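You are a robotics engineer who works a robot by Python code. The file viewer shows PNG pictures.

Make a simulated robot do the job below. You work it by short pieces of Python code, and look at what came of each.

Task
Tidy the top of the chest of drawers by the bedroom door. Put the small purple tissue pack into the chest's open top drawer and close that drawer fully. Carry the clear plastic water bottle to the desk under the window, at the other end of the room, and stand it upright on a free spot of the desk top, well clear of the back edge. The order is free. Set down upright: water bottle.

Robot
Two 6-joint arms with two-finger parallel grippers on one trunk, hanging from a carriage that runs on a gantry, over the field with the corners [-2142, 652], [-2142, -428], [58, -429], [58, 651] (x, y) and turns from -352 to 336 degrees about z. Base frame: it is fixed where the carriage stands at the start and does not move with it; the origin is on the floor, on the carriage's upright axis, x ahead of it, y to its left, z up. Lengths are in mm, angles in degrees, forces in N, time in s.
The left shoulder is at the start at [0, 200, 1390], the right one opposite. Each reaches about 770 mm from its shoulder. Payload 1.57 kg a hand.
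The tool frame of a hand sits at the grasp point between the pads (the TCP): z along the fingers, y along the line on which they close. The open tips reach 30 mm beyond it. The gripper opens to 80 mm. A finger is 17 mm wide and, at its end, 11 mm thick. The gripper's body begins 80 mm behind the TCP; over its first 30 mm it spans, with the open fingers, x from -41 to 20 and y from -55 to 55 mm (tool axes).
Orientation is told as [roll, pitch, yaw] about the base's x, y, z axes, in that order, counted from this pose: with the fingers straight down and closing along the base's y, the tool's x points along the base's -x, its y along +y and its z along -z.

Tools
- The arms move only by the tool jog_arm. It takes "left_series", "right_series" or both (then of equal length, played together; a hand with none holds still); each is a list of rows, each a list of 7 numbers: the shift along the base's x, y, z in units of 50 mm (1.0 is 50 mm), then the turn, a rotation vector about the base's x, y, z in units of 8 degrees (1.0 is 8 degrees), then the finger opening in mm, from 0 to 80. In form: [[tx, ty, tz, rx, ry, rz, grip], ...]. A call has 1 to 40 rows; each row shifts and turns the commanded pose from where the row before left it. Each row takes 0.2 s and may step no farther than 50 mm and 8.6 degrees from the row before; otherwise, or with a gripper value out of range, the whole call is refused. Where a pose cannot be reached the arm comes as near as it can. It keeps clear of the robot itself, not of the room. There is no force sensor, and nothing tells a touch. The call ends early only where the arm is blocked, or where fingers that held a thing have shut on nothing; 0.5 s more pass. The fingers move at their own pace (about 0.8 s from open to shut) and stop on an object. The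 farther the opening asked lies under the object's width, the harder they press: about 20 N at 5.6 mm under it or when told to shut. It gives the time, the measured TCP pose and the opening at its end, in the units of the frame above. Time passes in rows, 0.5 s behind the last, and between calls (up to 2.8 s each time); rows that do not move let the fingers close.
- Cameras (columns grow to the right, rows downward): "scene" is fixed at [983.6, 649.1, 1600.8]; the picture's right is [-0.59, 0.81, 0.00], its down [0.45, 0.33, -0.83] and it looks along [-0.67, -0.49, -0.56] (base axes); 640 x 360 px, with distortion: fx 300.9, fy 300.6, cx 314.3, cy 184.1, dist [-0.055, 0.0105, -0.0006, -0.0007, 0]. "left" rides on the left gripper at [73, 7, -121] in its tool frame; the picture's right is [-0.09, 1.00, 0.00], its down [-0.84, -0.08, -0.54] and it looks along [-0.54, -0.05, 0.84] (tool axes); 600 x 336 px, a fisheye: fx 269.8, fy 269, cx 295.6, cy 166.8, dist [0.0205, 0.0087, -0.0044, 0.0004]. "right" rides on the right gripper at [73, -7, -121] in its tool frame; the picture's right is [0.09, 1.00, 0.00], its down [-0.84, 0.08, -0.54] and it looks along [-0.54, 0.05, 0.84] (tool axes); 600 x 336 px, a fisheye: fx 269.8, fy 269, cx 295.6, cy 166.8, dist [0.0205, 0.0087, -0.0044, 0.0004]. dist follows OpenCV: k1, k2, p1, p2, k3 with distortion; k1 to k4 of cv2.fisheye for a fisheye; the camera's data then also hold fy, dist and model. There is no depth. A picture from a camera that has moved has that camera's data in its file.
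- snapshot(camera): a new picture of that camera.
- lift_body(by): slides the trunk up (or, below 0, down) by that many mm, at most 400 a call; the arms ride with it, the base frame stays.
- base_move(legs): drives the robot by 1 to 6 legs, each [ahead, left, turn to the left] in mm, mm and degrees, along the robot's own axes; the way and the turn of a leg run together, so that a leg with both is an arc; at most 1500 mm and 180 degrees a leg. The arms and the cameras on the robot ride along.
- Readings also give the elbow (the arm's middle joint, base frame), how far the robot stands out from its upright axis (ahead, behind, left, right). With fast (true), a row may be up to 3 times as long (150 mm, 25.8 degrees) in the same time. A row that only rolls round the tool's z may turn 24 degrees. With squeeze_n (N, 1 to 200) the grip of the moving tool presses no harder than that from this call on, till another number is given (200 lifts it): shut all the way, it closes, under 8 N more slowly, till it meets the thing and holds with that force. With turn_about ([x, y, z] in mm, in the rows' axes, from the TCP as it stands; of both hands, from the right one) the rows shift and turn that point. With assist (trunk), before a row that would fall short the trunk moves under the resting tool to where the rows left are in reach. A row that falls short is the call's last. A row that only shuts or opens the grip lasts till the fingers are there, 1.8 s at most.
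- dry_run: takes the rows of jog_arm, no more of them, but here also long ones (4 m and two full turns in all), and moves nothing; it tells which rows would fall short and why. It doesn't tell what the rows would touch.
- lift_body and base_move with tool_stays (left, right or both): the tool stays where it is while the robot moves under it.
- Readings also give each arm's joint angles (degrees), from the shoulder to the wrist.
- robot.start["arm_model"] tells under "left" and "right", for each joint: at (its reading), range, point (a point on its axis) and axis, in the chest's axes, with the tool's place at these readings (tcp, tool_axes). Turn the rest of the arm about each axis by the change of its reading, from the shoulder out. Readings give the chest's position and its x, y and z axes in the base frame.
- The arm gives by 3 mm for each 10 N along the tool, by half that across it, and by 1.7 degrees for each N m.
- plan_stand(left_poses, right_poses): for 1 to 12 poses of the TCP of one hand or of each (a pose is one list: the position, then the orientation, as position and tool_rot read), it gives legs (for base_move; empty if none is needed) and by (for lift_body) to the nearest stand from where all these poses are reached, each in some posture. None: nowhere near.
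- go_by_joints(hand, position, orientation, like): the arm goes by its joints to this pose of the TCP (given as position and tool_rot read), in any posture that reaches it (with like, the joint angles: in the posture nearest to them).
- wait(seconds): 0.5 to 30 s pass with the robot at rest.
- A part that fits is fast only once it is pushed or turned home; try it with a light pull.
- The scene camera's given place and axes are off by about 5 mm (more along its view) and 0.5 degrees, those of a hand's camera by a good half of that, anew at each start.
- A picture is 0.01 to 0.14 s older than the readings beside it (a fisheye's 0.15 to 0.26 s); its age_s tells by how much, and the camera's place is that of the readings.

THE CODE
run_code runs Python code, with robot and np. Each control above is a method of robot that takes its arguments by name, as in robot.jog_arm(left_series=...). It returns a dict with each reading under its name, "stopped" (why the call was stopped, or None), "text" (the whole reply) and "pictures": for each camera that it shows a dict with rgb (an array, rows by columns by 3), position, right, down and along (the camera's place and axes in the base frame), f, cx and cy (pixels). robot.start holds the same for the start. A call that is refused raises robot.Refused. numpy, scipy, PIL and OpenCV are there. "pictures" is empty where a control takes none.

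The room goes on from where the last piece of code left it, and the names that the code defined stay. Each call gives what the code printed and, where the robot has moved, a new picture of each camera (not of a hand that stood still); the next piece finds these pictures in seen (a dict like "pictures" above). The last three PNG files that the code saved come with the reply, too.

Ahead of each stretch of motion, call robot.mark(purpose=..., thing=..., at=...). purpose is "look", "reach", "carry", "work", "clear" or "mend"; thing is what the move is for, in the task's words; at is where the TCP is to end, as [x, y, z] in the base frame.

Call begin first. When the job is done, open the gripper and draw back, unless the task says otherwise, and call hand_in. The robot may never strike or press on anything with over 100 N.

Request:
begin()

```text
The code runs in /workdir/runs/start0.
time_s: 0.0
left_position: [518.7, 200.1, 1039.4]
left_tool_rot: [0.0, -57.5, 0.0]
left_opening: 80.2
left_joint angles: [0.0, 12.9, 0.0, 99.6, 0.0, -55.0, 0.0]
left_elbow: [97.9, 199.7, 1102.8]
right_position: [519.9, -199.9, 1040.1]
right_tool_rot: [0.0, -57.5, 0.0]
right_opening: 80.1
right_joint angles: [0.0, 12.9, 0.0, 99.7, 0.0, -55.0, 0.0]
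right_elbow: [98.7, -199.0, 1104.5]
trunk travel left (down, up): [-549.0, 87.0]
robot x, y, heading: [-1.7, -0.7, 0.2]
stands out: [550.0, 94.0, 263.0, 263.0]
chest position: [0.6, -0.1, 1389.5]
chest axes: [[1.0, 0.0, 0.0], [0.0, 1.0, 0.0], [0.0, 0.0, 1.0]]
at 0 s; pictures: scene, right, left
```

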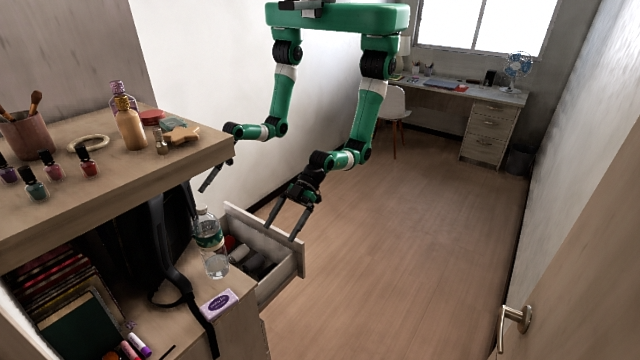

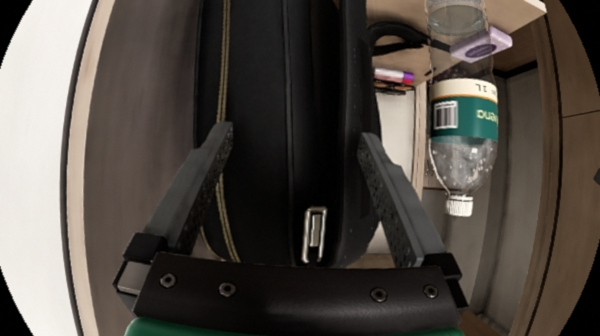

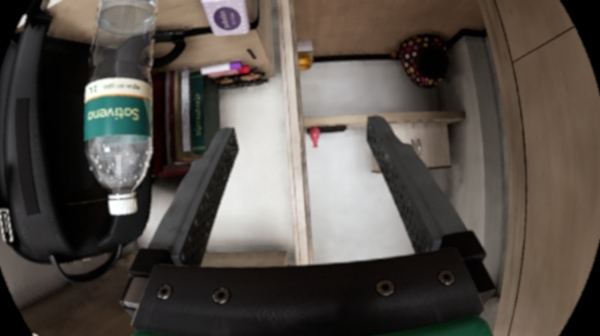

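```python
import cv2, json
from PIL import Image
S=robot.start
print(S.keys())
for k,v in S.items():
    if k not in('pictures',): print(k, v)
for c,p in S['pictures'].items():
    print(c,{k:v for k,v in p.items() if k!='rgb'})
def save(img,name,s=2,rot=False,crop=None):
    im=img
    if crop: im=im[crop[1]:crop[3],crop[0]:crop[2]]
    im=cv2.resize(im,None,fx=s,fy=s,interpolation=cv2.INTER_CUBIC)
    if rot: im=im[::-1,::-1]
    Image.fromarray(np.ascontiguousarray(im)).save(name)
save(S['pictures']['scene']['rgb'],'s.png',3)
save(S['pictures']['left']['rgb'],'l.png',3,True)
save(S['pictures']['right']['rgb'],'r.png',3,True)
```

```text
dict_keys(['stopped', 'text', 'time_s', 'left_position', 'left_tool_rot', 'left_opening', 'left_joint angles', 'left_elbow', 'right_position', 'right_tool_rot', 'right_opening', 'right_joint angles', 'right_elbow', 'trunk travel left (down, up)', 'robot x, y, heading', 'stands out', 'chest position', 'chest axes', 'pictures', 'arm_model'])
stopped None
text time_s: 0.0
left_position: [518.7, 200.1, 1039.4]
left_tool_rot: [0.0, -57.5, 0.0]
left_opening: 80.2
left_joint angles: [0.0, 12.9, 0.0, 99.6, 0.0, -55.0, 0.0]
left_elbow: [97.9, 199.7, 1102.8]
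right_position: [519.9, -199.9, 1040.1]
right_tool_rot: [0.0, -57.5, 0.0]
right_opening: 80.1
right_joint angles: [0.0, 12.9, 0.0, 99.7, 0.0, -55.0, 0.0]
right_elbow: [98.7, -199.0, 1104.5]
trunk travel left (down, up): [-549.0, 87.0]
robot x, y, heading: [-1.7, -0.7, 0.2]
stands out: [550.0, 94.0, 263.0, 263.0]
chest position: [0.6, -0.1, 1389.5]
chest axes: [[1.0, 0.0, 0.0], [0.0, 1.0, 0.0], [0.0, 0.0, 1.0]]
time_s 0.0
left_position [518.7, 200.1, 1039.4]
left_tool_rot [0.0, -57.5, 0.0]
left_opening 80.2
left_joint angles [0.0, 12.9, 0.0, 99.6, 0.0, -55.0, 0.0]
left_elbow [97.9, 199.7, 1102.8]
right_position [519.9, -199.9, 1040.1]
right_tool_rot [0.0, -57.5, 0.0]
right_opening 80.1
right_joint angles [0.0, 12.9, 0.0, 99.7, 0.0, -55.0, 0.0]
right_elbow [98.7, -199.0, 1104.5]
trunk travel left (down, up) [-549.0, 87.0]
robot x, y, heading [-1.7, -0.7, 0.2]
stands out [550.0, 94.0, 263.0, 263.0]
chest position [0.6, -0.1, 1389.5]
chest axes [[1.0, 0.0, 0.0], [0.0, 1.0, 0.0], [0.0, 0.0, 1.0]]
arm_model {'left': {'at': [0.0, 12.87, 0.0, 99.58, 0.0, -55.0, -0.01], 'range': [[-107.0, 107.0], [-66.0, 124.0], [0.0, 0.0], [2.0, 147.0], [-164.0, 164.0], [-55.0, 115.0], [-172.0, 172.0]], 'point': [[0.0, 199.6, 95.2], [0.0, 199.6, 0.0], [20.2, 199.6, -88.6], [100.0, 199.6, -287.8], [182.3, 199.6, -290.0], [330.1, 199.6, -228.9], [389.1, 199.6, -266.6]], 'axis': [[0.0, 0.0, 1.0], [0.0, -1.0, 0.0], [0.0, 0.0, 0.0], [0.0, -1.0, 0.0], [-0.9242, 0.0, -0.3819], [0.0, -1.0, 0.0], [-0.8429, 0.0, 0.538]], 'slides': [False, False, False, False, False, False, False], 'tcp': [519.7, 199.6, -350.0], 'tool_axes': [[-0.538, 0.0001, -0.8429], [0.0, 1.0, 0.0001], [0.8429, 0.0, -0.538]]}, 'right': {'at': [0.0, 12.85, 0.0, 99.68, -0.01, -55.0, 0.01], 'range': [[-107.0, 107.0], [-66.0, 124.0], [0.0,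 0.0], [2.0, 147.0], [-164.0, 164.0], [-55.0, 115.0], [-172.0, 172.0]], 'point': [[0.0, -199.6, 95.2], [0.0, -199.6, 0.0], [20.2, -199.6, -88.6], [100.0, -199.6, -287.9], [182.3, -199.6, -289.9], [329.9, -199.6, -228.6], [389.0, -199.6, -266.2]], 'axis': [[0.0, 0.0, -1.0], [0.0, -1.0, 0.0], [0.0, 0.0, 0.0], [0.0, -1.0, 0.0], [0.9236, 0.0, 0.3833], [-0.0001, -1.0, 0.0002], [0.8437, -0.0001, -0.5367]], 'slides': [False, False, False, False, False, False, False], 'tcp': [519.8, -199.6, -349.4], 'tool_axes': [[-0.5367, 0.0001, -0.8437], [0.0002, 1.0, 0.0], [0.8437, -0.0001, -0.5367]]}}
scene {'position': array([ 983.6,  649.1, 1600.8]), 'right': array([-0.5876,  0.8091,  0.    ]), 'down': array([ 0.4496,  0.3265, -0.8314]), 'along': array([-0.6727, -0.4886, -0.5556]), 'f': 300.9, 'cx': 314.3, 'cy': 184.1, 'fy': 300.6, 'dist': array([-0.055 ,  0.0105, -0.0006, -0.0007,  0.    ]), 'model': 'radial', 'age_s': 0.039}
right {'position': array([ 378.8, -205.6, 1043.5]), 'right': array([-0.0497,  0.9957, -0.0784]), 'down': array([-0.0083,  0.0781,  0.9969]), 'along': array([0.9988, 0.0501, 0.0044]), 'f': 269.8, 'cx': 295.6, 'cy': 166.8, 'fy': 269.0, 'dist': array([ 0.0205,  0.0087, -0.0044,  0.0004]), 'model': 'fisheye', 'age_s': 0.199}
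left {'position': array([ 376.6,  206.2, 1042.5]), 'right': array([0.0489, 0.9957, 0.0776]), 'down': array([-0.0068, -0.0774,  0.997 ]), 'along': array([ 0.9987, -0.0492,  0.0029]), 'f': 269.8, 'cx': 295.6, 'cy': 166.8, 'fy': 269.0, 'dist': array([ 0.0205,  0.0087, -0.0044,  0.0004]), 'model': 'fisheye', 'age_s': 0.192}
at 0 s; pictures: s.png, l.png, r.png
```

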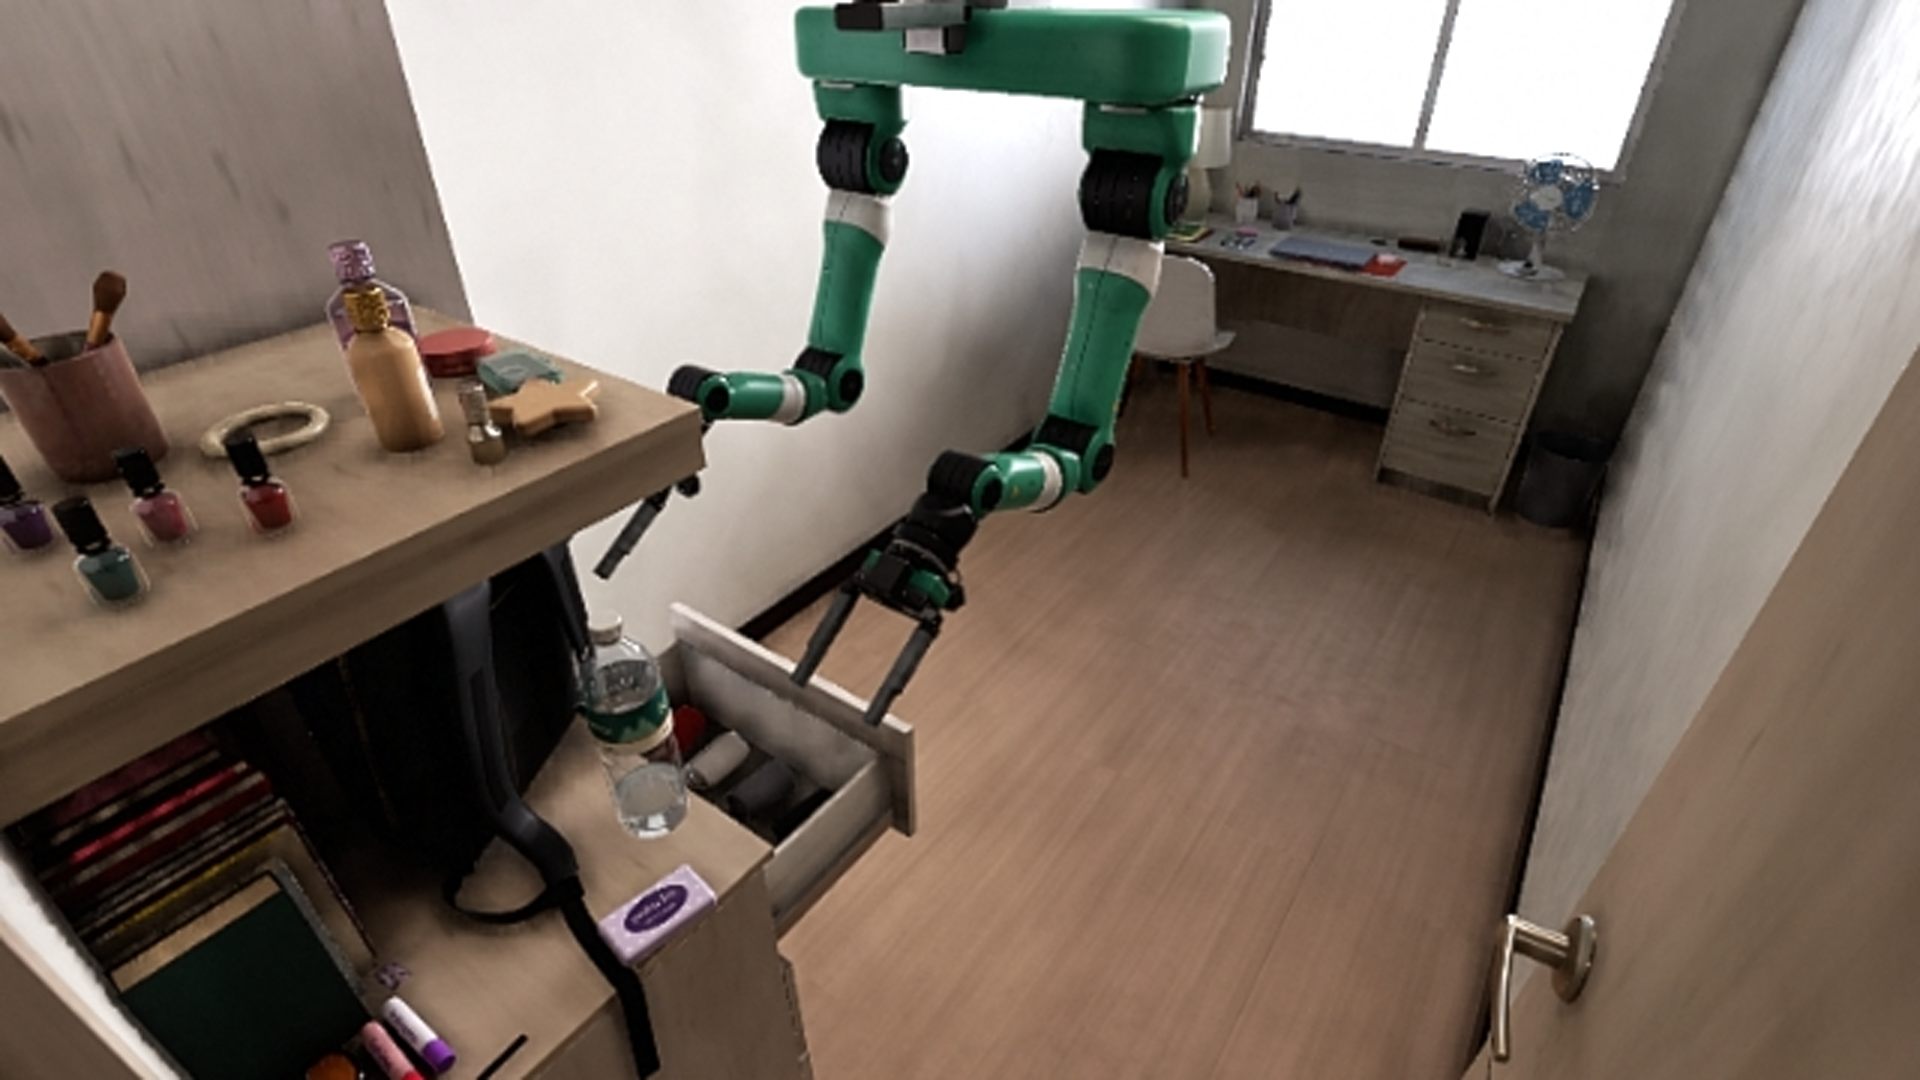

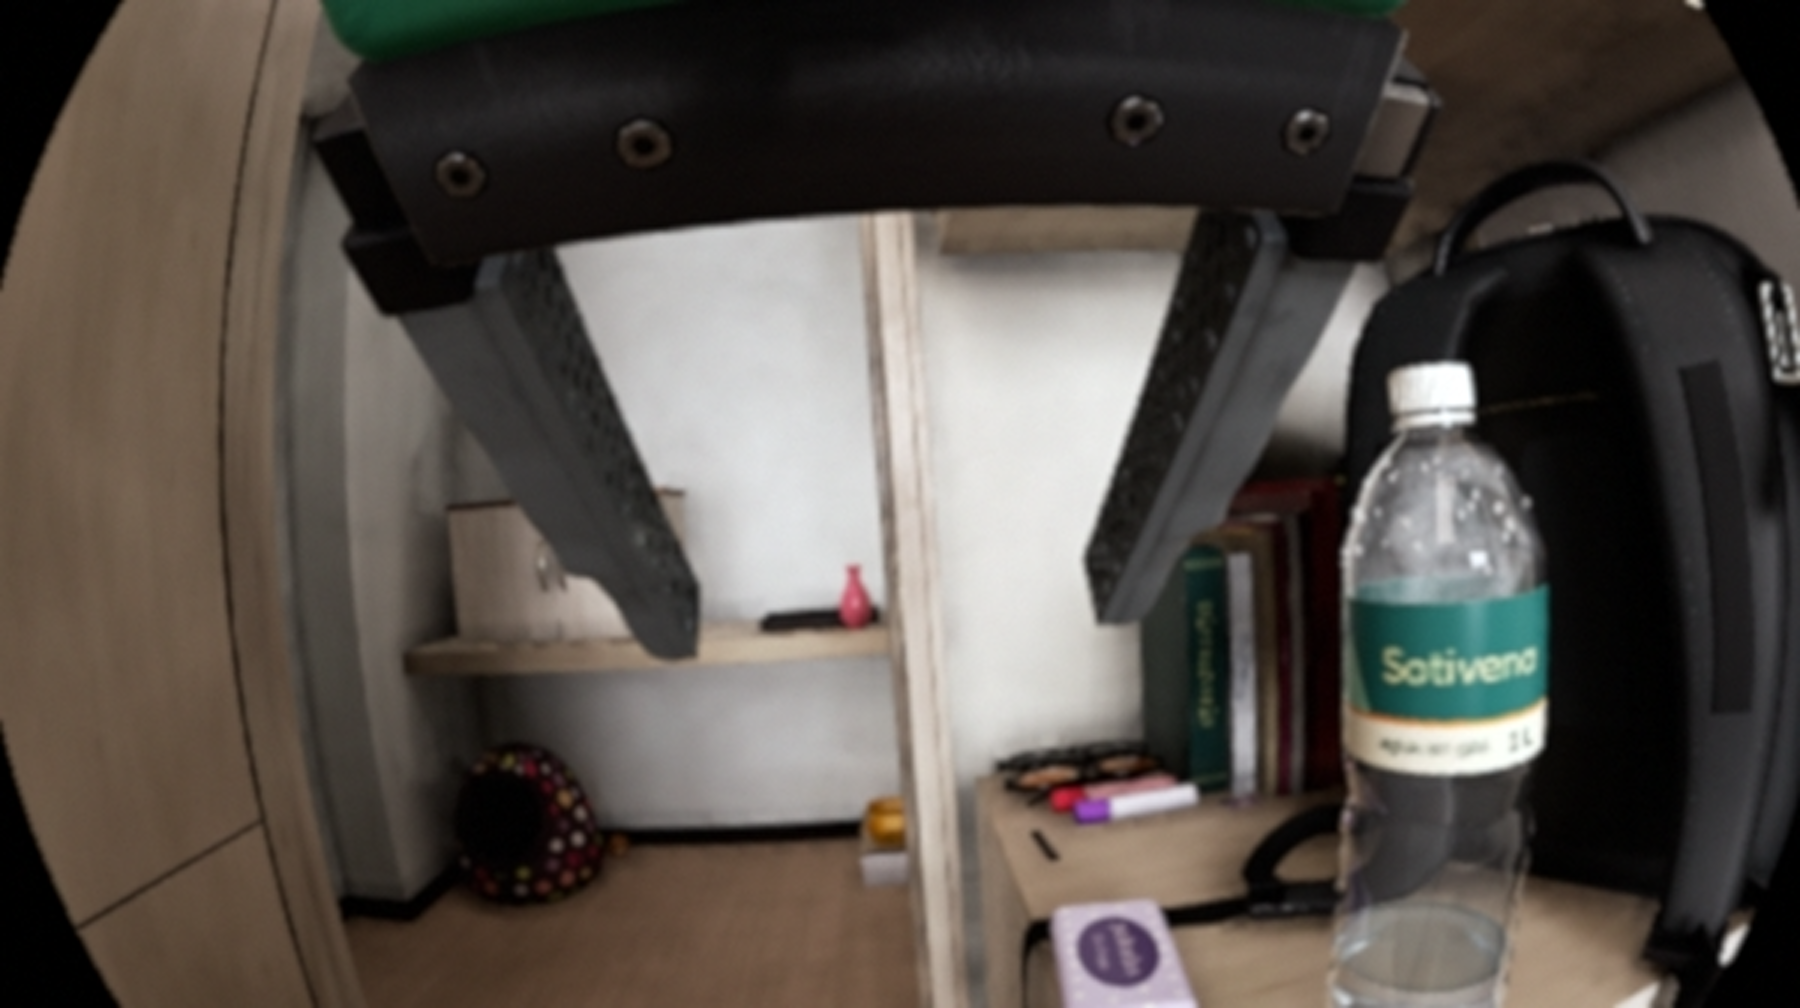

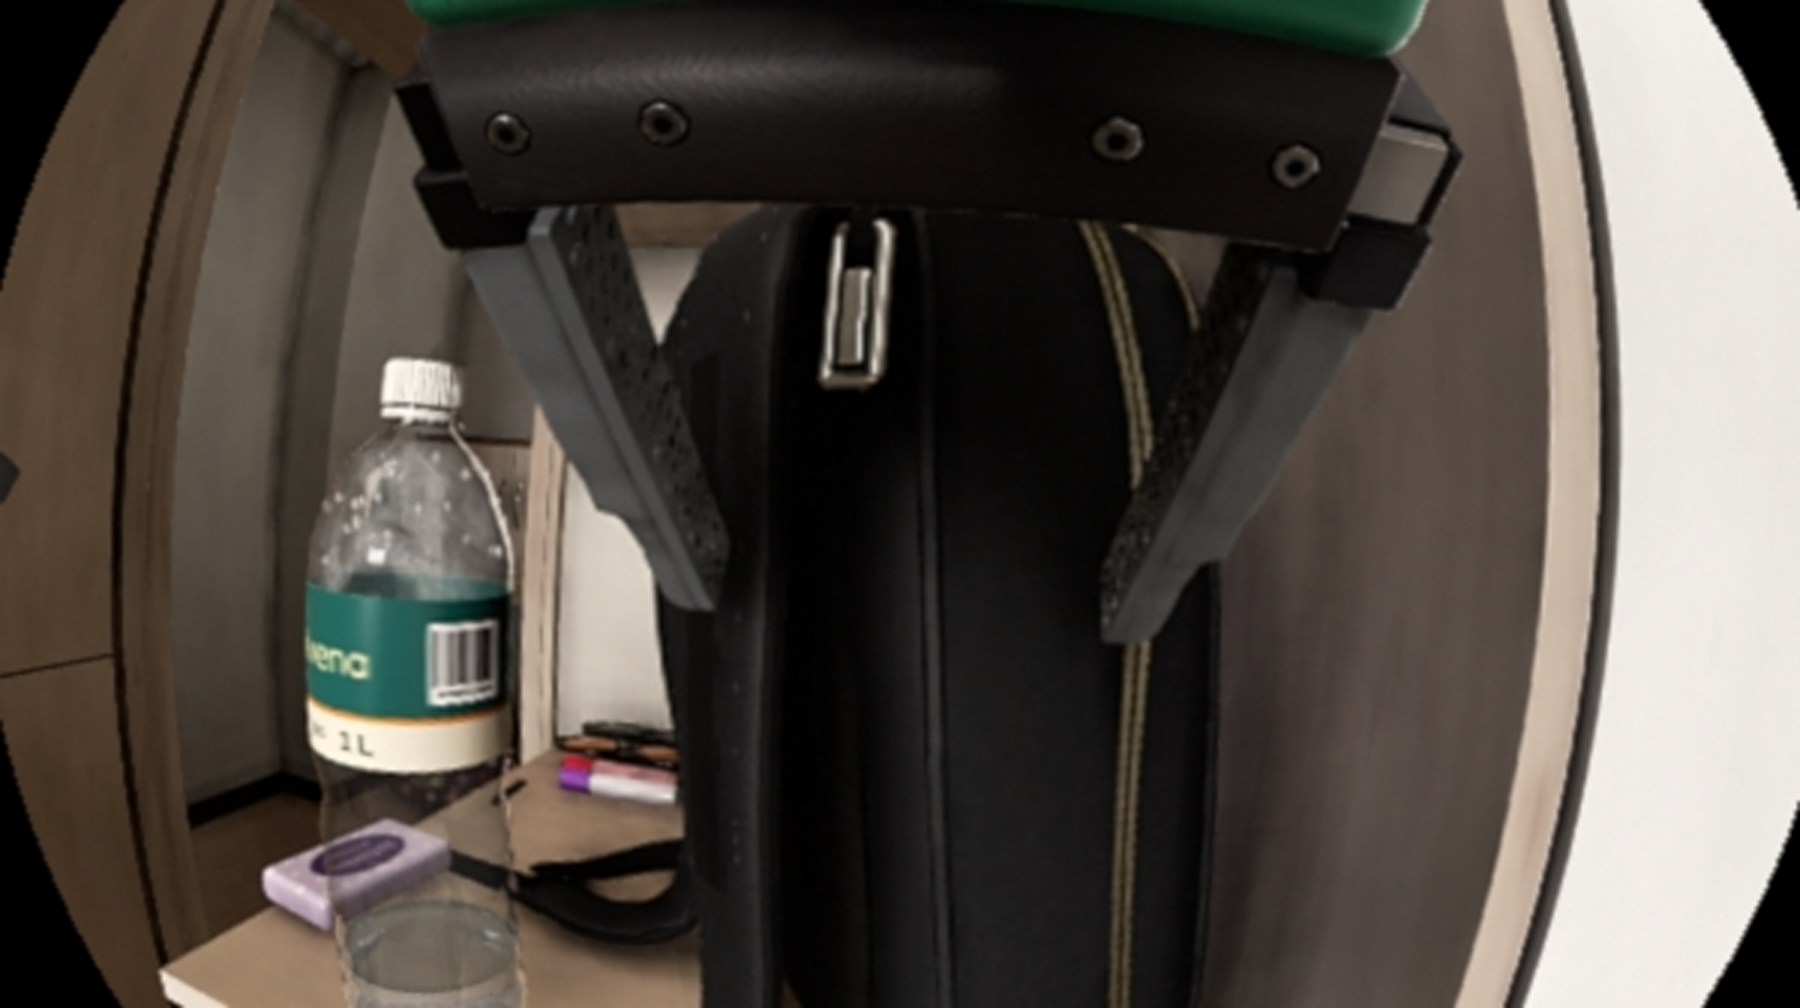

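```python
from scipy.spatial.transform import Rotation as Ro
def K(p): return np.array([[p['f'],0,p['cx']],[0,p['fy'],p['cy']],[0,0,1.]])
def Rc(p):
    M=np.array([p['right'],p['down'],p['along']],float)
    u,_,vt=np.linalg.svd(M); return u@vt
def ray(p,uv):
    pt=np.array([[uv]],float)
    if p['model']=='fisheye':
        x=(uv[0]-p['cx'])/p['f']; y=(uv[1]-p['cy'])/p['fy']; td=np.hypot(x,y); t=td; k=p['dist']
        for _ in range(30): t=td/(1+k[0]*t**2+k[1]*t**4+k[2]*t**6+k[3]*t**8)
        d=np.array([np.sin(t)*x/max(td,1e-9),np.sin(t)*y/max(td,1e-9),np.cos(t)])
    else:
        n=cv2.undistortPointsIter(pt,K(p),np.array(p['dist'],float),None,None,(3,100,1e-9))[0,0]; d=np.array([n[0],n[1],1.])
    d=Rc(p).T@d
    return np.array(p['position'],float),d/np.linalg.norm(d)
def proj(p,X):
    X=np.atleast_2d(np.array(X,float)); c=(X-p['position'])@Rc(p).T
    if p['model']=='fisheye':
        r=np.hypot(c[:,0],c[:,1]); t=np.arctan2(r,c[:,2]); k=p['dist']; td=t*(1+k[0]*t**2+k[1]*t**4+k[2]*t**6+k[3]*t**8)
        return np.c_[p['cx']+p['f']*td*c[:,0]/r, p['cy']+p['fy']*td*c[:,1]/r]
    return cv2.projectPoints(c,np.zeros(3),np.zeros(3),K(p),np.array(p['dist'],float))[0][:,0]
def tri(*obs):
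    A=np.zeros((3,3));b=np.zeros(3);rs=[]
    for p,uv in obs:
        o,d=ray(p,uv);M=np.eye(3)-np.outer(d,d);A+=M;b+=M@o;rs.append((o,M))
    X=np.linalg.solve(A,b)
    return X.round(1),[round(float(np.linalg.norm(M@(X-o))),1) for o,M in rs]
def onp(p,uv,val,ax=2):
    o,d=ray(p,uv);return (o+d*(val-o[ax])/d[ax]).round(1)
P0=S['pictures'];sc,L0,R0=P0['scene'],P0['left'],P0['right']
def s3(x,y): return ((x+.5)/3-.5,(y+.5)/3-.5)
def h3(x,y): return (599-((x+.5)/3-.5),335-((y+.5)/3-.5))
print('cap top',tri((sc,s3(604,621)),(L0,h3(1431,365)),(R0,h3(422,361))))
print('cap top LR',tri((L0,h3(1431,365)),(R0,h3(422,361))))
print('tissue back-left top',tri((sc,s3(629,953)),(L0,h3(1054,907)),(R0,h3(385,820))))
print('tissue back-right top',tri((sc,s3(599,924)),(L0,h3(1156,901)),(R0,h3(447,842))))
print('tissue front-left top',tri((sc,s3(715,893)),(R0,h3(263,872))))
print('tissue front-right top',tri((sc,s3(686,865)),(R0,h3(325,897))))
print('chest corner',tri((sc,s3(773,850)),(R0,h3(161,970))))
print('purple cap',tri((sc,s3(440,1055)),(L0,h3(1092,808)),(R0,h3(573,778))))
def crop(img,box,s,name,rot=False,step=10):
    im=img[box[1]:box[3],box[0]:box[2]]
    im=cv2.resize(im,None,fx=s,fy=s,interpolation=cv2.INTER_CUBIC)
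    im=(255*(im/255.)**0.7).astype(np.uint8)
    H,W=im.shape[:2]
    if rot: im=np.ascontiguousarray(im[::-1,::-1])
    for x in range(-(-box[0]//step)*step,box[2],step):
        X=int((x-box[0]+.5)*s); X=W-1-X if rot else X
        cv2.line(im,(X,0),(X,8),(255,255,0),1);cv2.putText(im,str(x),(X-12,20),0,.4,(255,255,0))
    for y in range(-(-box[1]//step)*step,box[3],step):
        Y=int((y-box[1]+.5)*s); Y=H-1-Y if rot else Y
        cv2.line(im,(0,Y),(8,Y),(255,255,0),1);cv2.putText(im,str(y),(10,Y+4),0,.4,(255,255,0))
    Image.fromarray(im).save(name)
crop(sc['rgb'],(180,190,320,340),8,'a.png')
crop(sc['rgb'],(370,30,550,190),8,'b.png')
```

```text
cap top (array([ 631.2,   -5.9, 1080.9]), [4.5, 1.7, 3.6])
cap top LR (array([ 631. ,   -8.1, 1082.7]), [1.3, 1.3])
tissue back-left top (array([768.3, 125.2, 825.1]), [2.6, 2.8, 4.2])
tissue back-right top (array([763.7,  72.4, 822.4]), [2.6, 2.9, 4.7])
tissue front-left top (array([672.9, 138.3, 823.6]), [2.4, 2.4])
tissue front-right top (array([669.2,  89.1, 825.3]), [3.7, 3.7])
chest corner (array([590. , 135.2, 802.8]), [1.6, 1.6])
purple cap (array([926.9,  64.5, 815.2]), [1.6, 2.0, 3.4])
at 0 s; pictures: a.png, b.png
```

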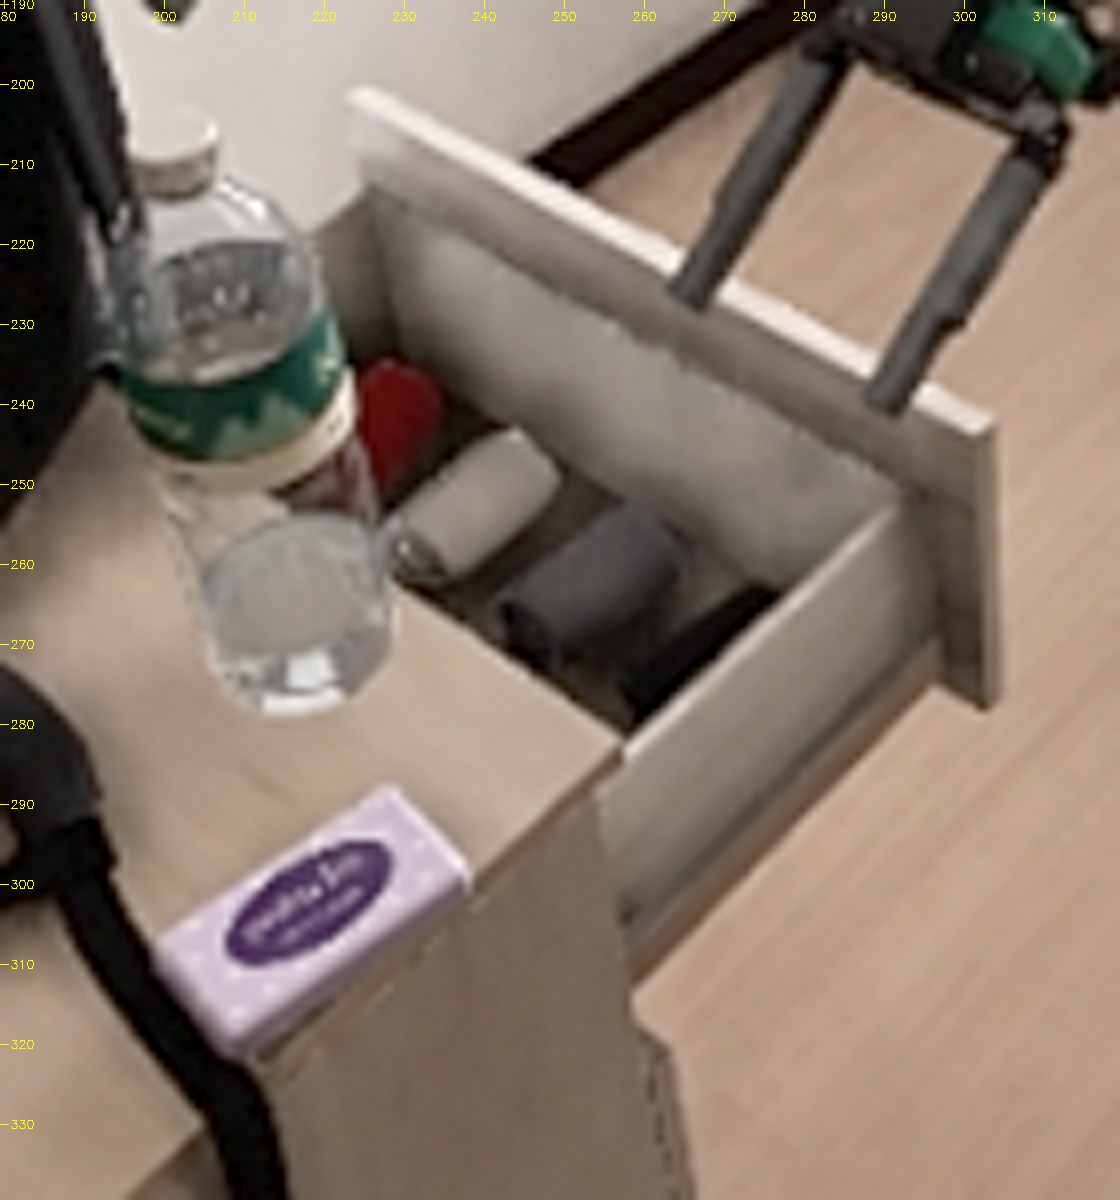

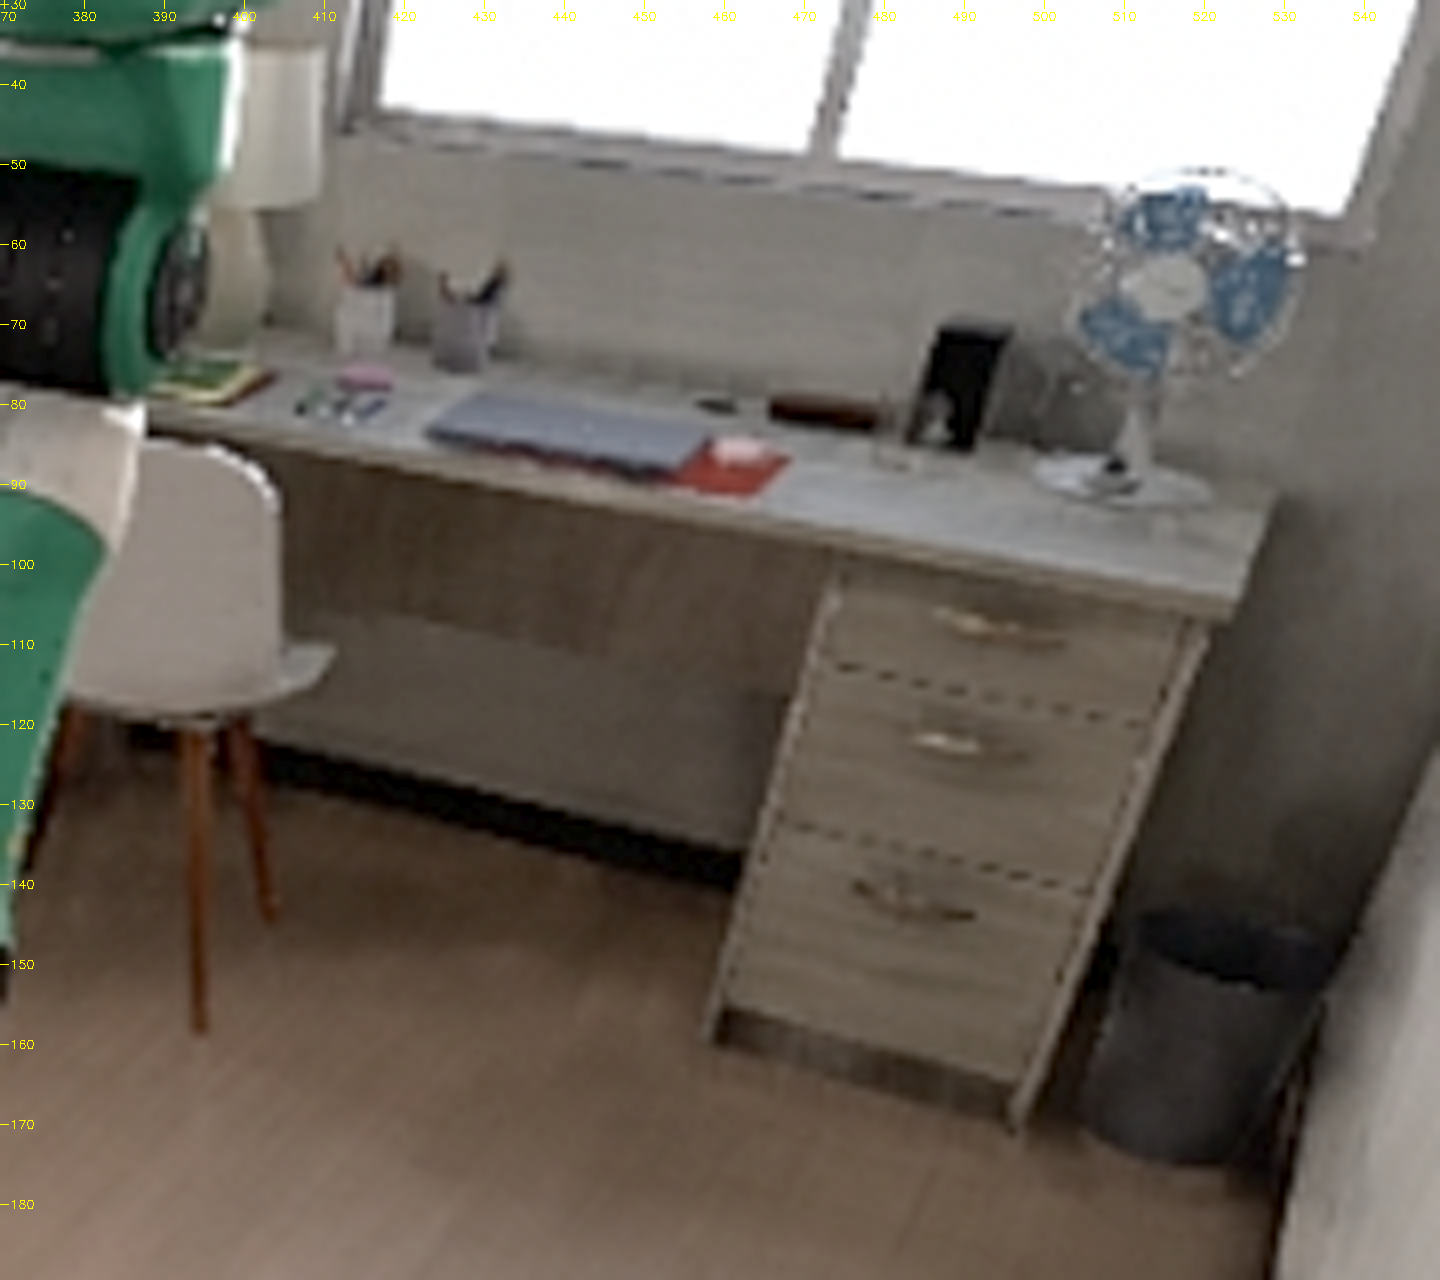

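```python
for n,uv,z in [('chest corner',(257.3,282.5),801),('chest front edge',(229,263),801),('chest front edge2',(213,251),801),('chest side',(239,301),801),('side2',(196,338),801),('side3',(176,357),801),
 ('drawer front top L out',(304,242),780),('in',(301.5,244),780),('front top R out',(225.5,200),780),('R in',(223,202),780),
 ('side wall top front',(291,253),750),('side wall top back',(257.5,284),750),('far side wall front',(226,212.5),750),
 ('desk foot L',(458.5,160),0),('desk foot R',(496.5,171.5),0),('chair leg',(394.5,158.5),0),('chair leg',(403.5,144.5),0),('wall base',(462,141),0),('wall base',(403,127),0),('left wall base',(529,183),0),('left wall',(490,355),0),('right wall',(251,212.5),0),('right wall',(343,148),0),('bin',(515,173),0)]:
    print(n,onp(sc,uv,z))
for z in (720,740,760):
  for n,uv in [('desk front R',(523,104.5)),('desk back R',(529,91)),('front',(440,89.5)),('front',(390,80.5)),('back',(450,76)),('fan base',(510,89.5)),('glass',(481.5,87.5)),('red',(464,91.5)),('red',(468.5,86.5)),('speaker',(487,85.5))]:
    print(z,n,onp(sc,uv,z))
print(onp(sc,(303,278),135,1),onp(sc,(304,242),135,1),onp(sc,(301.5,244),135,1))
crop(sc['rgb'],(0,70,260,260),5,'a.png')
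crop(L0['rgb'],(0,0,300,336),4,'b.png',True,20)
crop(R0['rgb'],(330,0,600,336),4,'c.png',True,20)
```

```text
chest corner [586.4 133.4 801. ]
chest front edge [585.8  -3.9 801. ]
chest front edge2 [582.5 -94.2 801. ]
chest side [669.2 137.4 801. ]
side2 [821.3 130.5 801. ]
side3 [885.3 132.  801. ]
drawer front top L out [335.2 129.6 780. ]
in [349.2 128.4 780. ]
front top R out [ 334.1 -323.8  780. ]
R in [ 350.9 -321.2  780. ]
side wall top front [387.1 106.5 750. ]
side wall top back [565.2 105.5 750. ]
far side wall front [ 371.2 -284.2  750. ]
desk foot L [-2277.9   249.3    -0. ]
desk foot R [-2263.3   642.6     0. ]
chair leg [-1885.8  -341.4     0. ]
chair leg [-2277.5  -394.6     0. ]
wall base [-2811.8   160.      0. ]
wall base [-2782.2  -605.      0. ]
left wall base [-2218.3   951.2     0. ]
left wall [-184.9  946.4    0. ]
right wall [-293.6 -936.2    0. ]
right wall [-1766.8  -933.7     0. ]
bin [-2348.4   809.7    -0. ]
720 desk front R [-2268.6   651.6   720. ]
720 desk back R [-2811.7   660.5   720. ]
720 front [-2250.8  -108.4   720. ]
720 front [-2252.3  -662.1   720. ]
720 back [-2896.3  -179.    720. ]
720 fan base [-2736.6   487.6   720. ]
720 glass [-2614.3   226.    720. ]
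720 red [-2337.5   109.5   720. ]
720 red [-2562.5   104.5   720. ]
720 speaker [-2739.2   259.5   720. ]
740 desk front R [-2194.8   651.5   740. ]
740 desk back R [-2725.6   660.3   740. ]
740 front [-2177.4   -91.2   740. ]
740 front [-2178.8  -632.3   740. ]
740 back [-2808.2  -160.2   740. ]
740 fan base [-2652.2   491.3   740. ]
740 glass [-2532.6   235.6   740. ]
740 red [-2262.1   121.8   740. ]
740 red [-2482.    116.8   740. ]
740 speaker [-2654.6   268.3   740. ]
760 desk front R [-2120.9   651.5   760. ]
760 desk back R [-2639.4   660.    760. ]
760 front [-2103.9   -74.    760. ]
760 front [-2105.3  -602.6   760. ]
760 back [-2720.1  -141.3   760. ]
760 fan base [-2567.7   495.    760. ]
760 glass [-2450.9   245.2   760. ]
760 red [-2186.7   134.    760. ]
760 red [-2401.5   129.2   760. ]
760 speaker [-2570.1   277.2   760. ]
[355.  135.  592.5] [341.9 135.  788.5] [357.2 135.  790.4]
at 0 s; pictures: a.png, b.png, c.png
```

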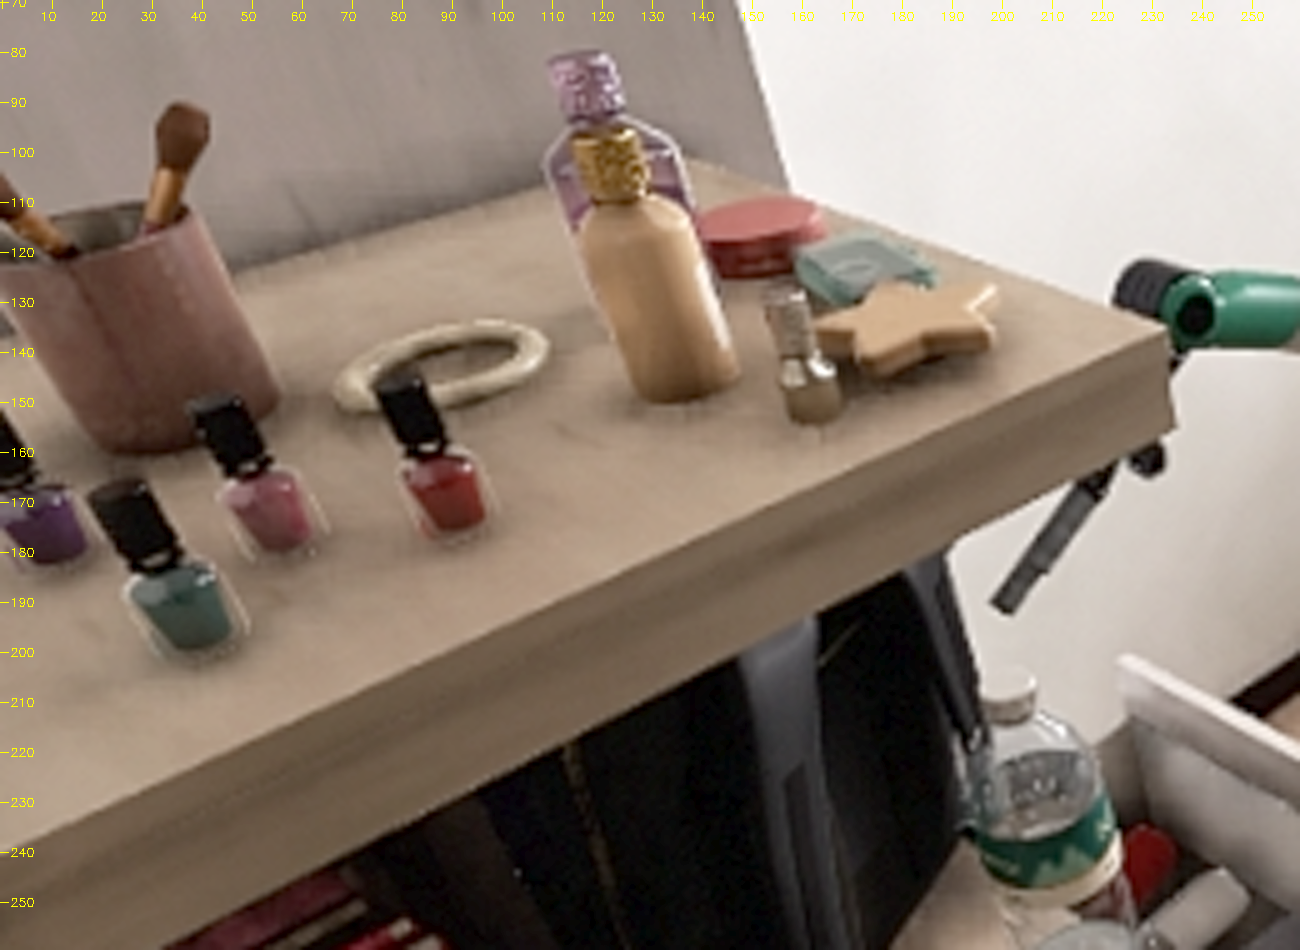

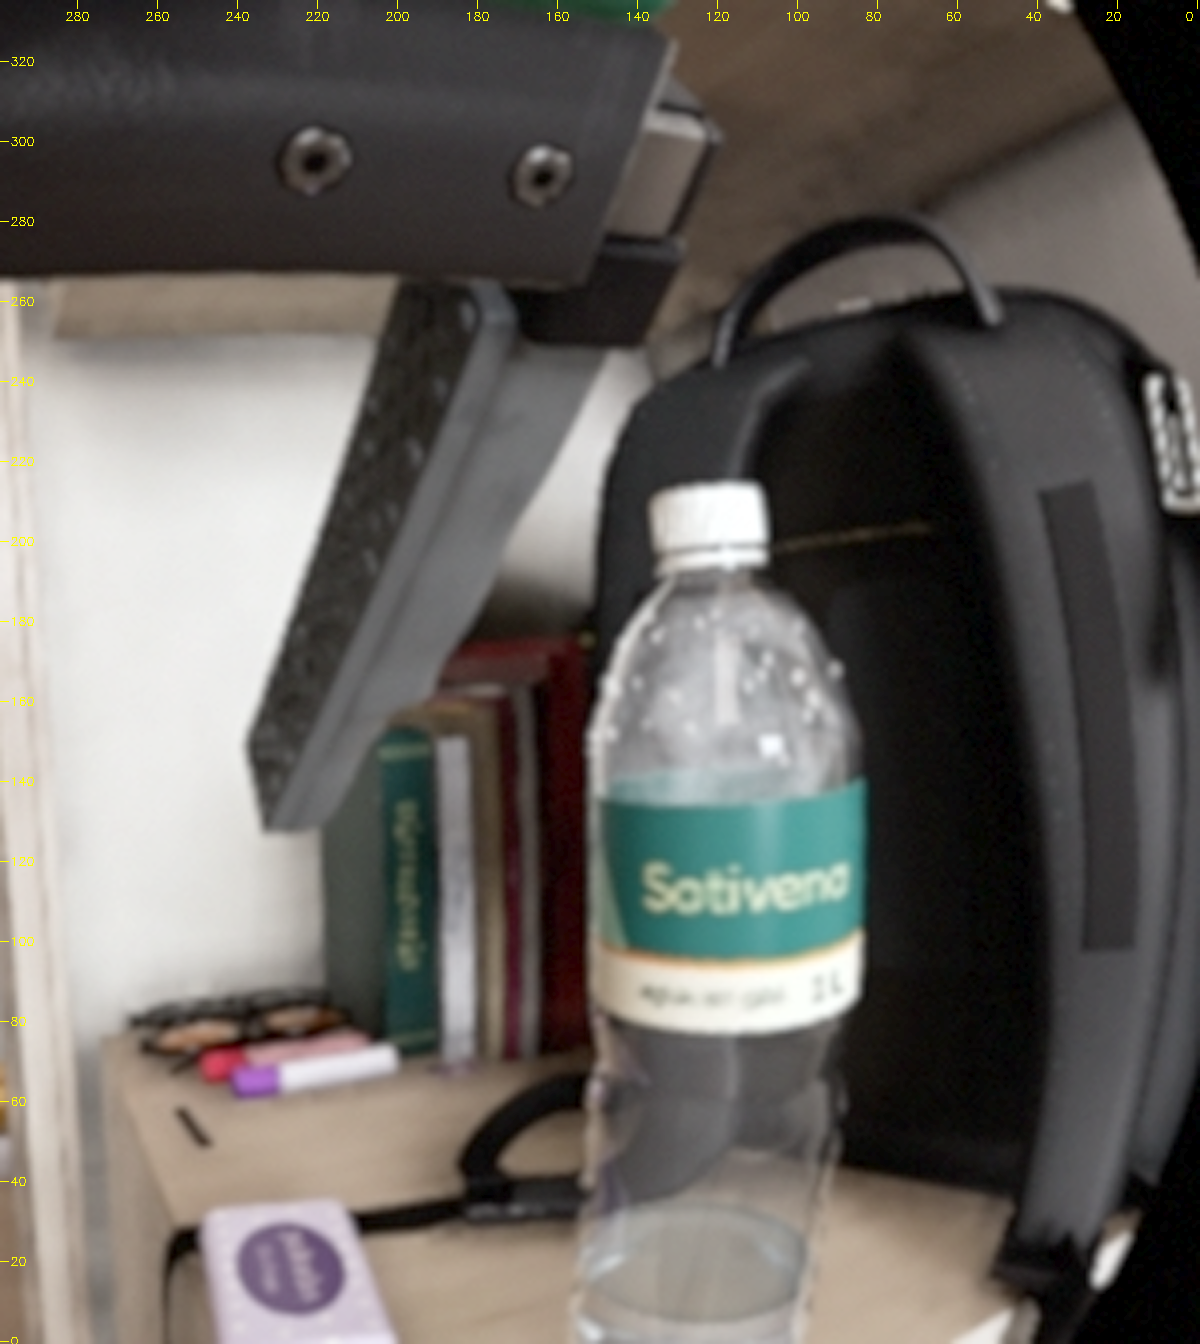

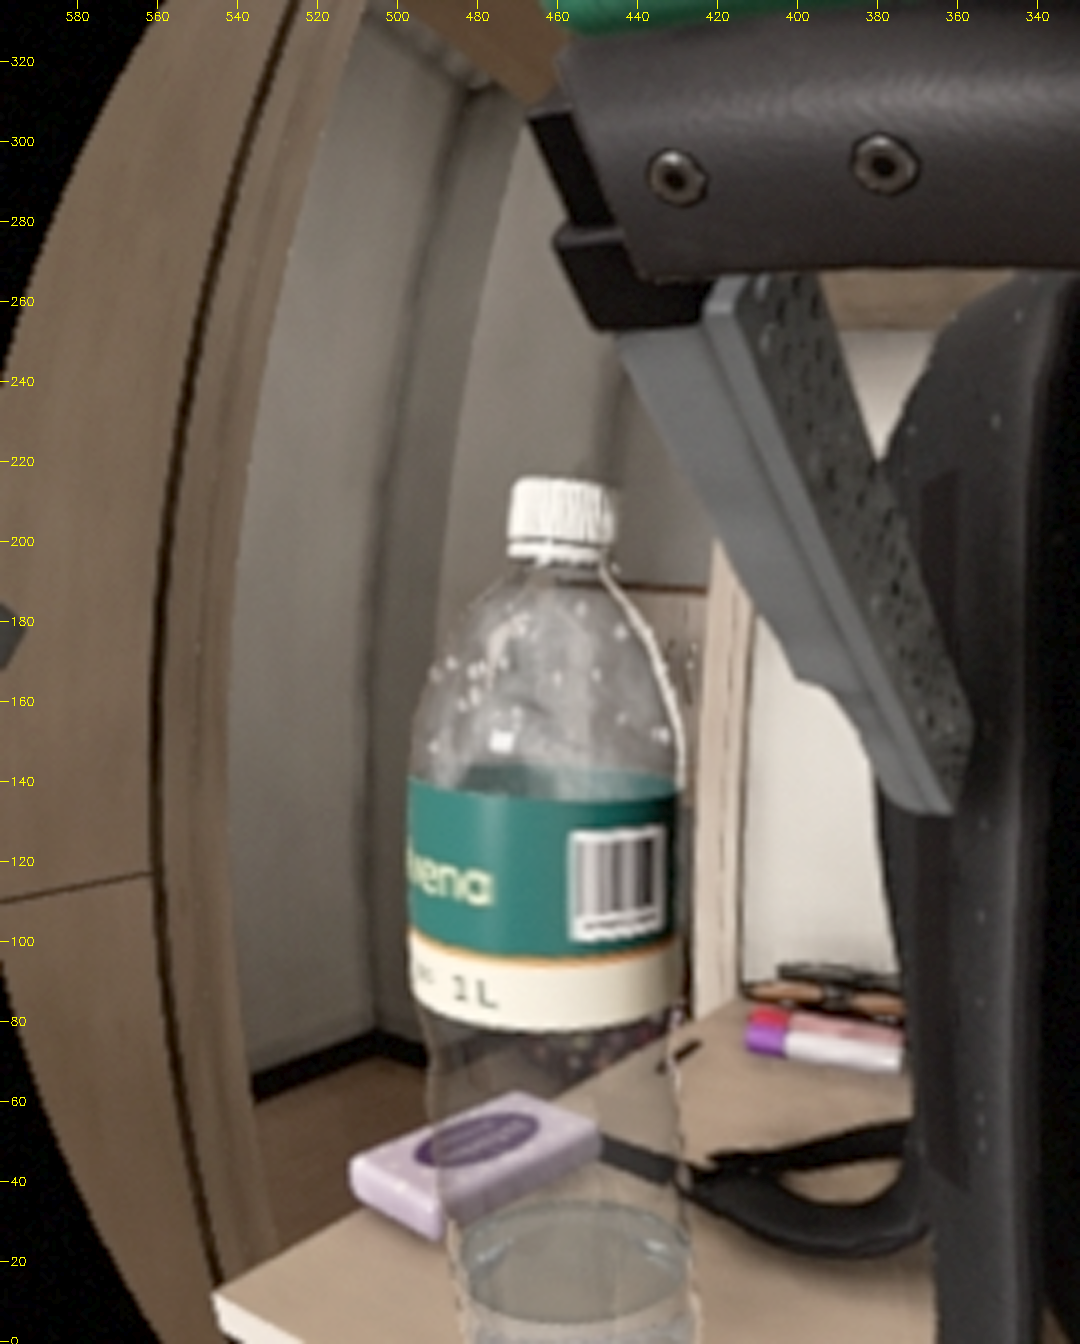

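```python
# shelf
print('wall corner chest',tri((L0,(273,76)),(R0,(414,86))))
for x in (1030,1060): print('shelf under back-left',onp(L0,(286,251),x,0))
for z in (1250,1280,1300,1330): print(z,onp(sc,(232.5,135),z),onp(sc,(234,155),z-40),onp(sc,(0,239),z),onp(sc,(137,101),z))
# bottle profile
def prof(p,a,b,c=(631,-7.5)):
    o,d1=ray(p,a);_,d2=ray(p,b);D=np.hypot(c[0]-o[0],c[1]-o[1])
    a1=np.arctan2(d1[1],d1[0]);a2=np.arctan2(d2[1],d2[0])
    r=D*np.sin(abs(a1-a2)/2); t=np.sqrt(D*D-r*r)
    return round(2*r,1),round(o[2]+t*d1[2]/np.hypot(*d1[:2]),1),round(o[2]+t*d2[2]/np.hypot(*d2[:2]),1),round(np.degrees((a1+a2)/2),2)
for a,b in [((136.5,208),(108,210)),((135,195),(107.5,197)),((132,190),(107,192)),((151.5,138),(83.5,139)),((150.5,88),(84.5,87)),((150,72),(90,70)),((153,55),(88,55)),((155,10),(96,10))]: print('L',prof(L0,a,b))
for a,b in [((471.5,210),(445.5,209)),((472,198),(446,196)),((470,193),(448,192)),((497,139),(428.5,138)),((496,88),(429,87)),((491,72),(431,70)),((492,55),(428,55))]: print('R',prof(R0,a,b))
for n,uv in [('red',(229,241)),('white a',(245,247)),('white b',(231,258)),('grey a',(261,257)),('grey b',(245,268)),('black a',(275,266)),('black b',(259,277))]:
    print(n,onp(sc,uv,650))
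print('floor/front joint',onp(sc,(250,250),372,0),onp(sc,(229,233),372,0),onp(sc,(277,262),372,0))
print('inner front top',onp(sc,(231,215),372,0),onp(sc,(291,253),372,0),onp(sc,(291,253),385,0))
im=sc['rgb'][205:295,205:305].astype(float)/255
im=cv2.resize((255*np.clip(im*2.2,0,1)**0.6).astype(np.uint8),None,fx=11,fy=11,interpolation=cv2.INTER_CUBIC);Image.fromarray(im).save('a.png')
crop(sc['rgb'],(250,130,390,250),8,'b.png')
AM=S['arm_model']
def fk(hand,q,full=False):
    m=AM[hand];R=np.eye(3);t=np.zeros(3);pts=[]
    for i in range(7):
        a=np.array(m['axis'][i]);p=np.array(m['point'][i]);pts.append(R@p+t)
        if np.linalg.norm(a)<.5: continue
        Ri=Ro.from_rotvec(a/np.linalg.norm(a)*np.radians(q[i]-m['at'][i])).as_matrix()
        t=t+R@(p-Ri@p);R=R@Ri
    T=R@np.array(m['tcp'])+t;A=R@np.array(m['tool_axes']).T
    return (T,A,pts) if full else (T,A)
R00=np.diag([-1.,1,-1])
def RT(rpy): return Ro.from_euler('xyz',rpy,degrees=True).as_matrix()@R00
def RPY(R): return Ro.from_matrix(R@R00).as_euler('xyz',degrees=True)
print(RT([0,-57.5,0]).T)
from scipy.optimize import least_squares
def ik(hand,pos,rpy,stand,q0=None):
    m=AM[hand];idx=[0,1,3,4,5,6];Rb=Ro.from_euler('z',stand[2],degrees=True).as_matrix()
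    p=Rb.T@(np.array(pos,float)-[stand[0],stand[1],stand[3]]);Rt=Rb.T@RT(rpy)
    lo=np.array(m['range'])[idx,0];hi=np.array(m['range'])[idx,1]
    q0=np.array(m['at'] if q0 is None else q0,float)
    def f(x):
        q=np.zeros(7);q[idx]=x;T,A=fk(hand,q)
        return np.r_[T-p,300*Ro.from_matrix(A@Rt.T).as_rotvec()]
    r=least_squares(f,np.clip(q0[idx],lo+.01,hi-.01),bounds=(lo,hi));q=np.zeros(7);q[idx]=r.x
    return q.round(1),round(float(np.linalg.norm(r.fun)),1)
```

```text
wall corner chest (array([1038.1,  133.8,  803.6]), [4.0, 4.0])
shelf under back-left [1030.   133.4 1254.1]
shelf under back-left [1060.   130.1 1263.8]
1250 [ 493.2   10.5 1250. ] [ 523.6   42.5 1210. ] [1013.2    4.9 1250. ] [ 496.2 -517.2 1250. ]
1280 [ 535.2   65.1 1280. ] [ 558.9   89.1 1240. ] [1010.6   60.  1280. ] [ 537.9 -417.5 1280. ]
1300 [ 563.1  101.5 1300. ] [ 582.4  120.2 1260. ] [1008.9   96.7 1300. ] [ 565.7 -351.  1300. ]
1330 [ 605.1  156.1 1330. ] [ 617.7  166.7 1290. ] [1006.4  151.8 1330. ] [ 607.4 -251.3 1330. ]
L (np.float64(34.2), np.float64(1076.6), np.float64(1075.4), np.float64(-39.98))
L (np.float64(32.9), np.float64(1061.4), np.float64(1060.7), np.float64(-39.89))
L (np.float64(29.9), np.float64(1055.3), np.float64(1055.1), np.float64(-40.15))
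L (np.float64(81.5), np.float64(996.7), np.float64(994.6), np.float64(-39.9))
L (np.float64(81.3), np.float64(935.5), np.float64(934.8), np.float64(-40.05))
L (np.float64(75.1), np.float64(914.6), np.float64(913.7), np.float64(-39.73))
L (np.float64(82.3), np.float64(891.7), np.float64(894.9), np.float64(-39.9))
L (np.float64(78.7), np.float64(824.2), np.float64(831.6), np.float64(-40.07))
R (np.float64(30.1), np.float64(1076.9), np.float64(1078.8), np.float64(37.9))
R (np.float64(30.2), np.float64(1063.6), np.float64(1064.2), np.float64(37.72))
R (np.float64(25.5), np.float64(1058.4), np.float64(1059.5), np.float64(37.63))
R (np.float64(79.5), np.float64(997.9), np.float64(1000.2), np.float64(37.67))
R (np.float64(79.9), np.float64(940.7), np.float64(939.6), np.float64(37.68))
R (np.float64(72.4), np.float64(921.3), np.float64(917.8), np.float64(37.54))
R (np.float64(78.5), np.float64(900.5), np.float64(898.2), np.float64(37.57))
red [ 425.  -225.9  650. ]
white a [ 408.2 -141.1  650. ]
white b [ 487.3 -141.5  650. ]
grey a [408.7 -44.2 650. ]
grey b [489.7 -54.8 650. ]
black a [410.2  35.8 650. ]
black b [488.6  22.7 650. ]
floor/front joint [ 372.  -157.8  590.9] [ 372.  -294.2  620.8] [372.    9.9 622. ]
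inner front top [ 372.  -249.1  753.2] [372.   92.8 728.5] [385.  104.6 747.1]
[[-0.53729961  0.         -0.84339145]
 [ 0.          1.          0.        ]
 [ 0.84339145  0.         -0.53729961]]
at 0 s; pictures: a.png, b.png
```

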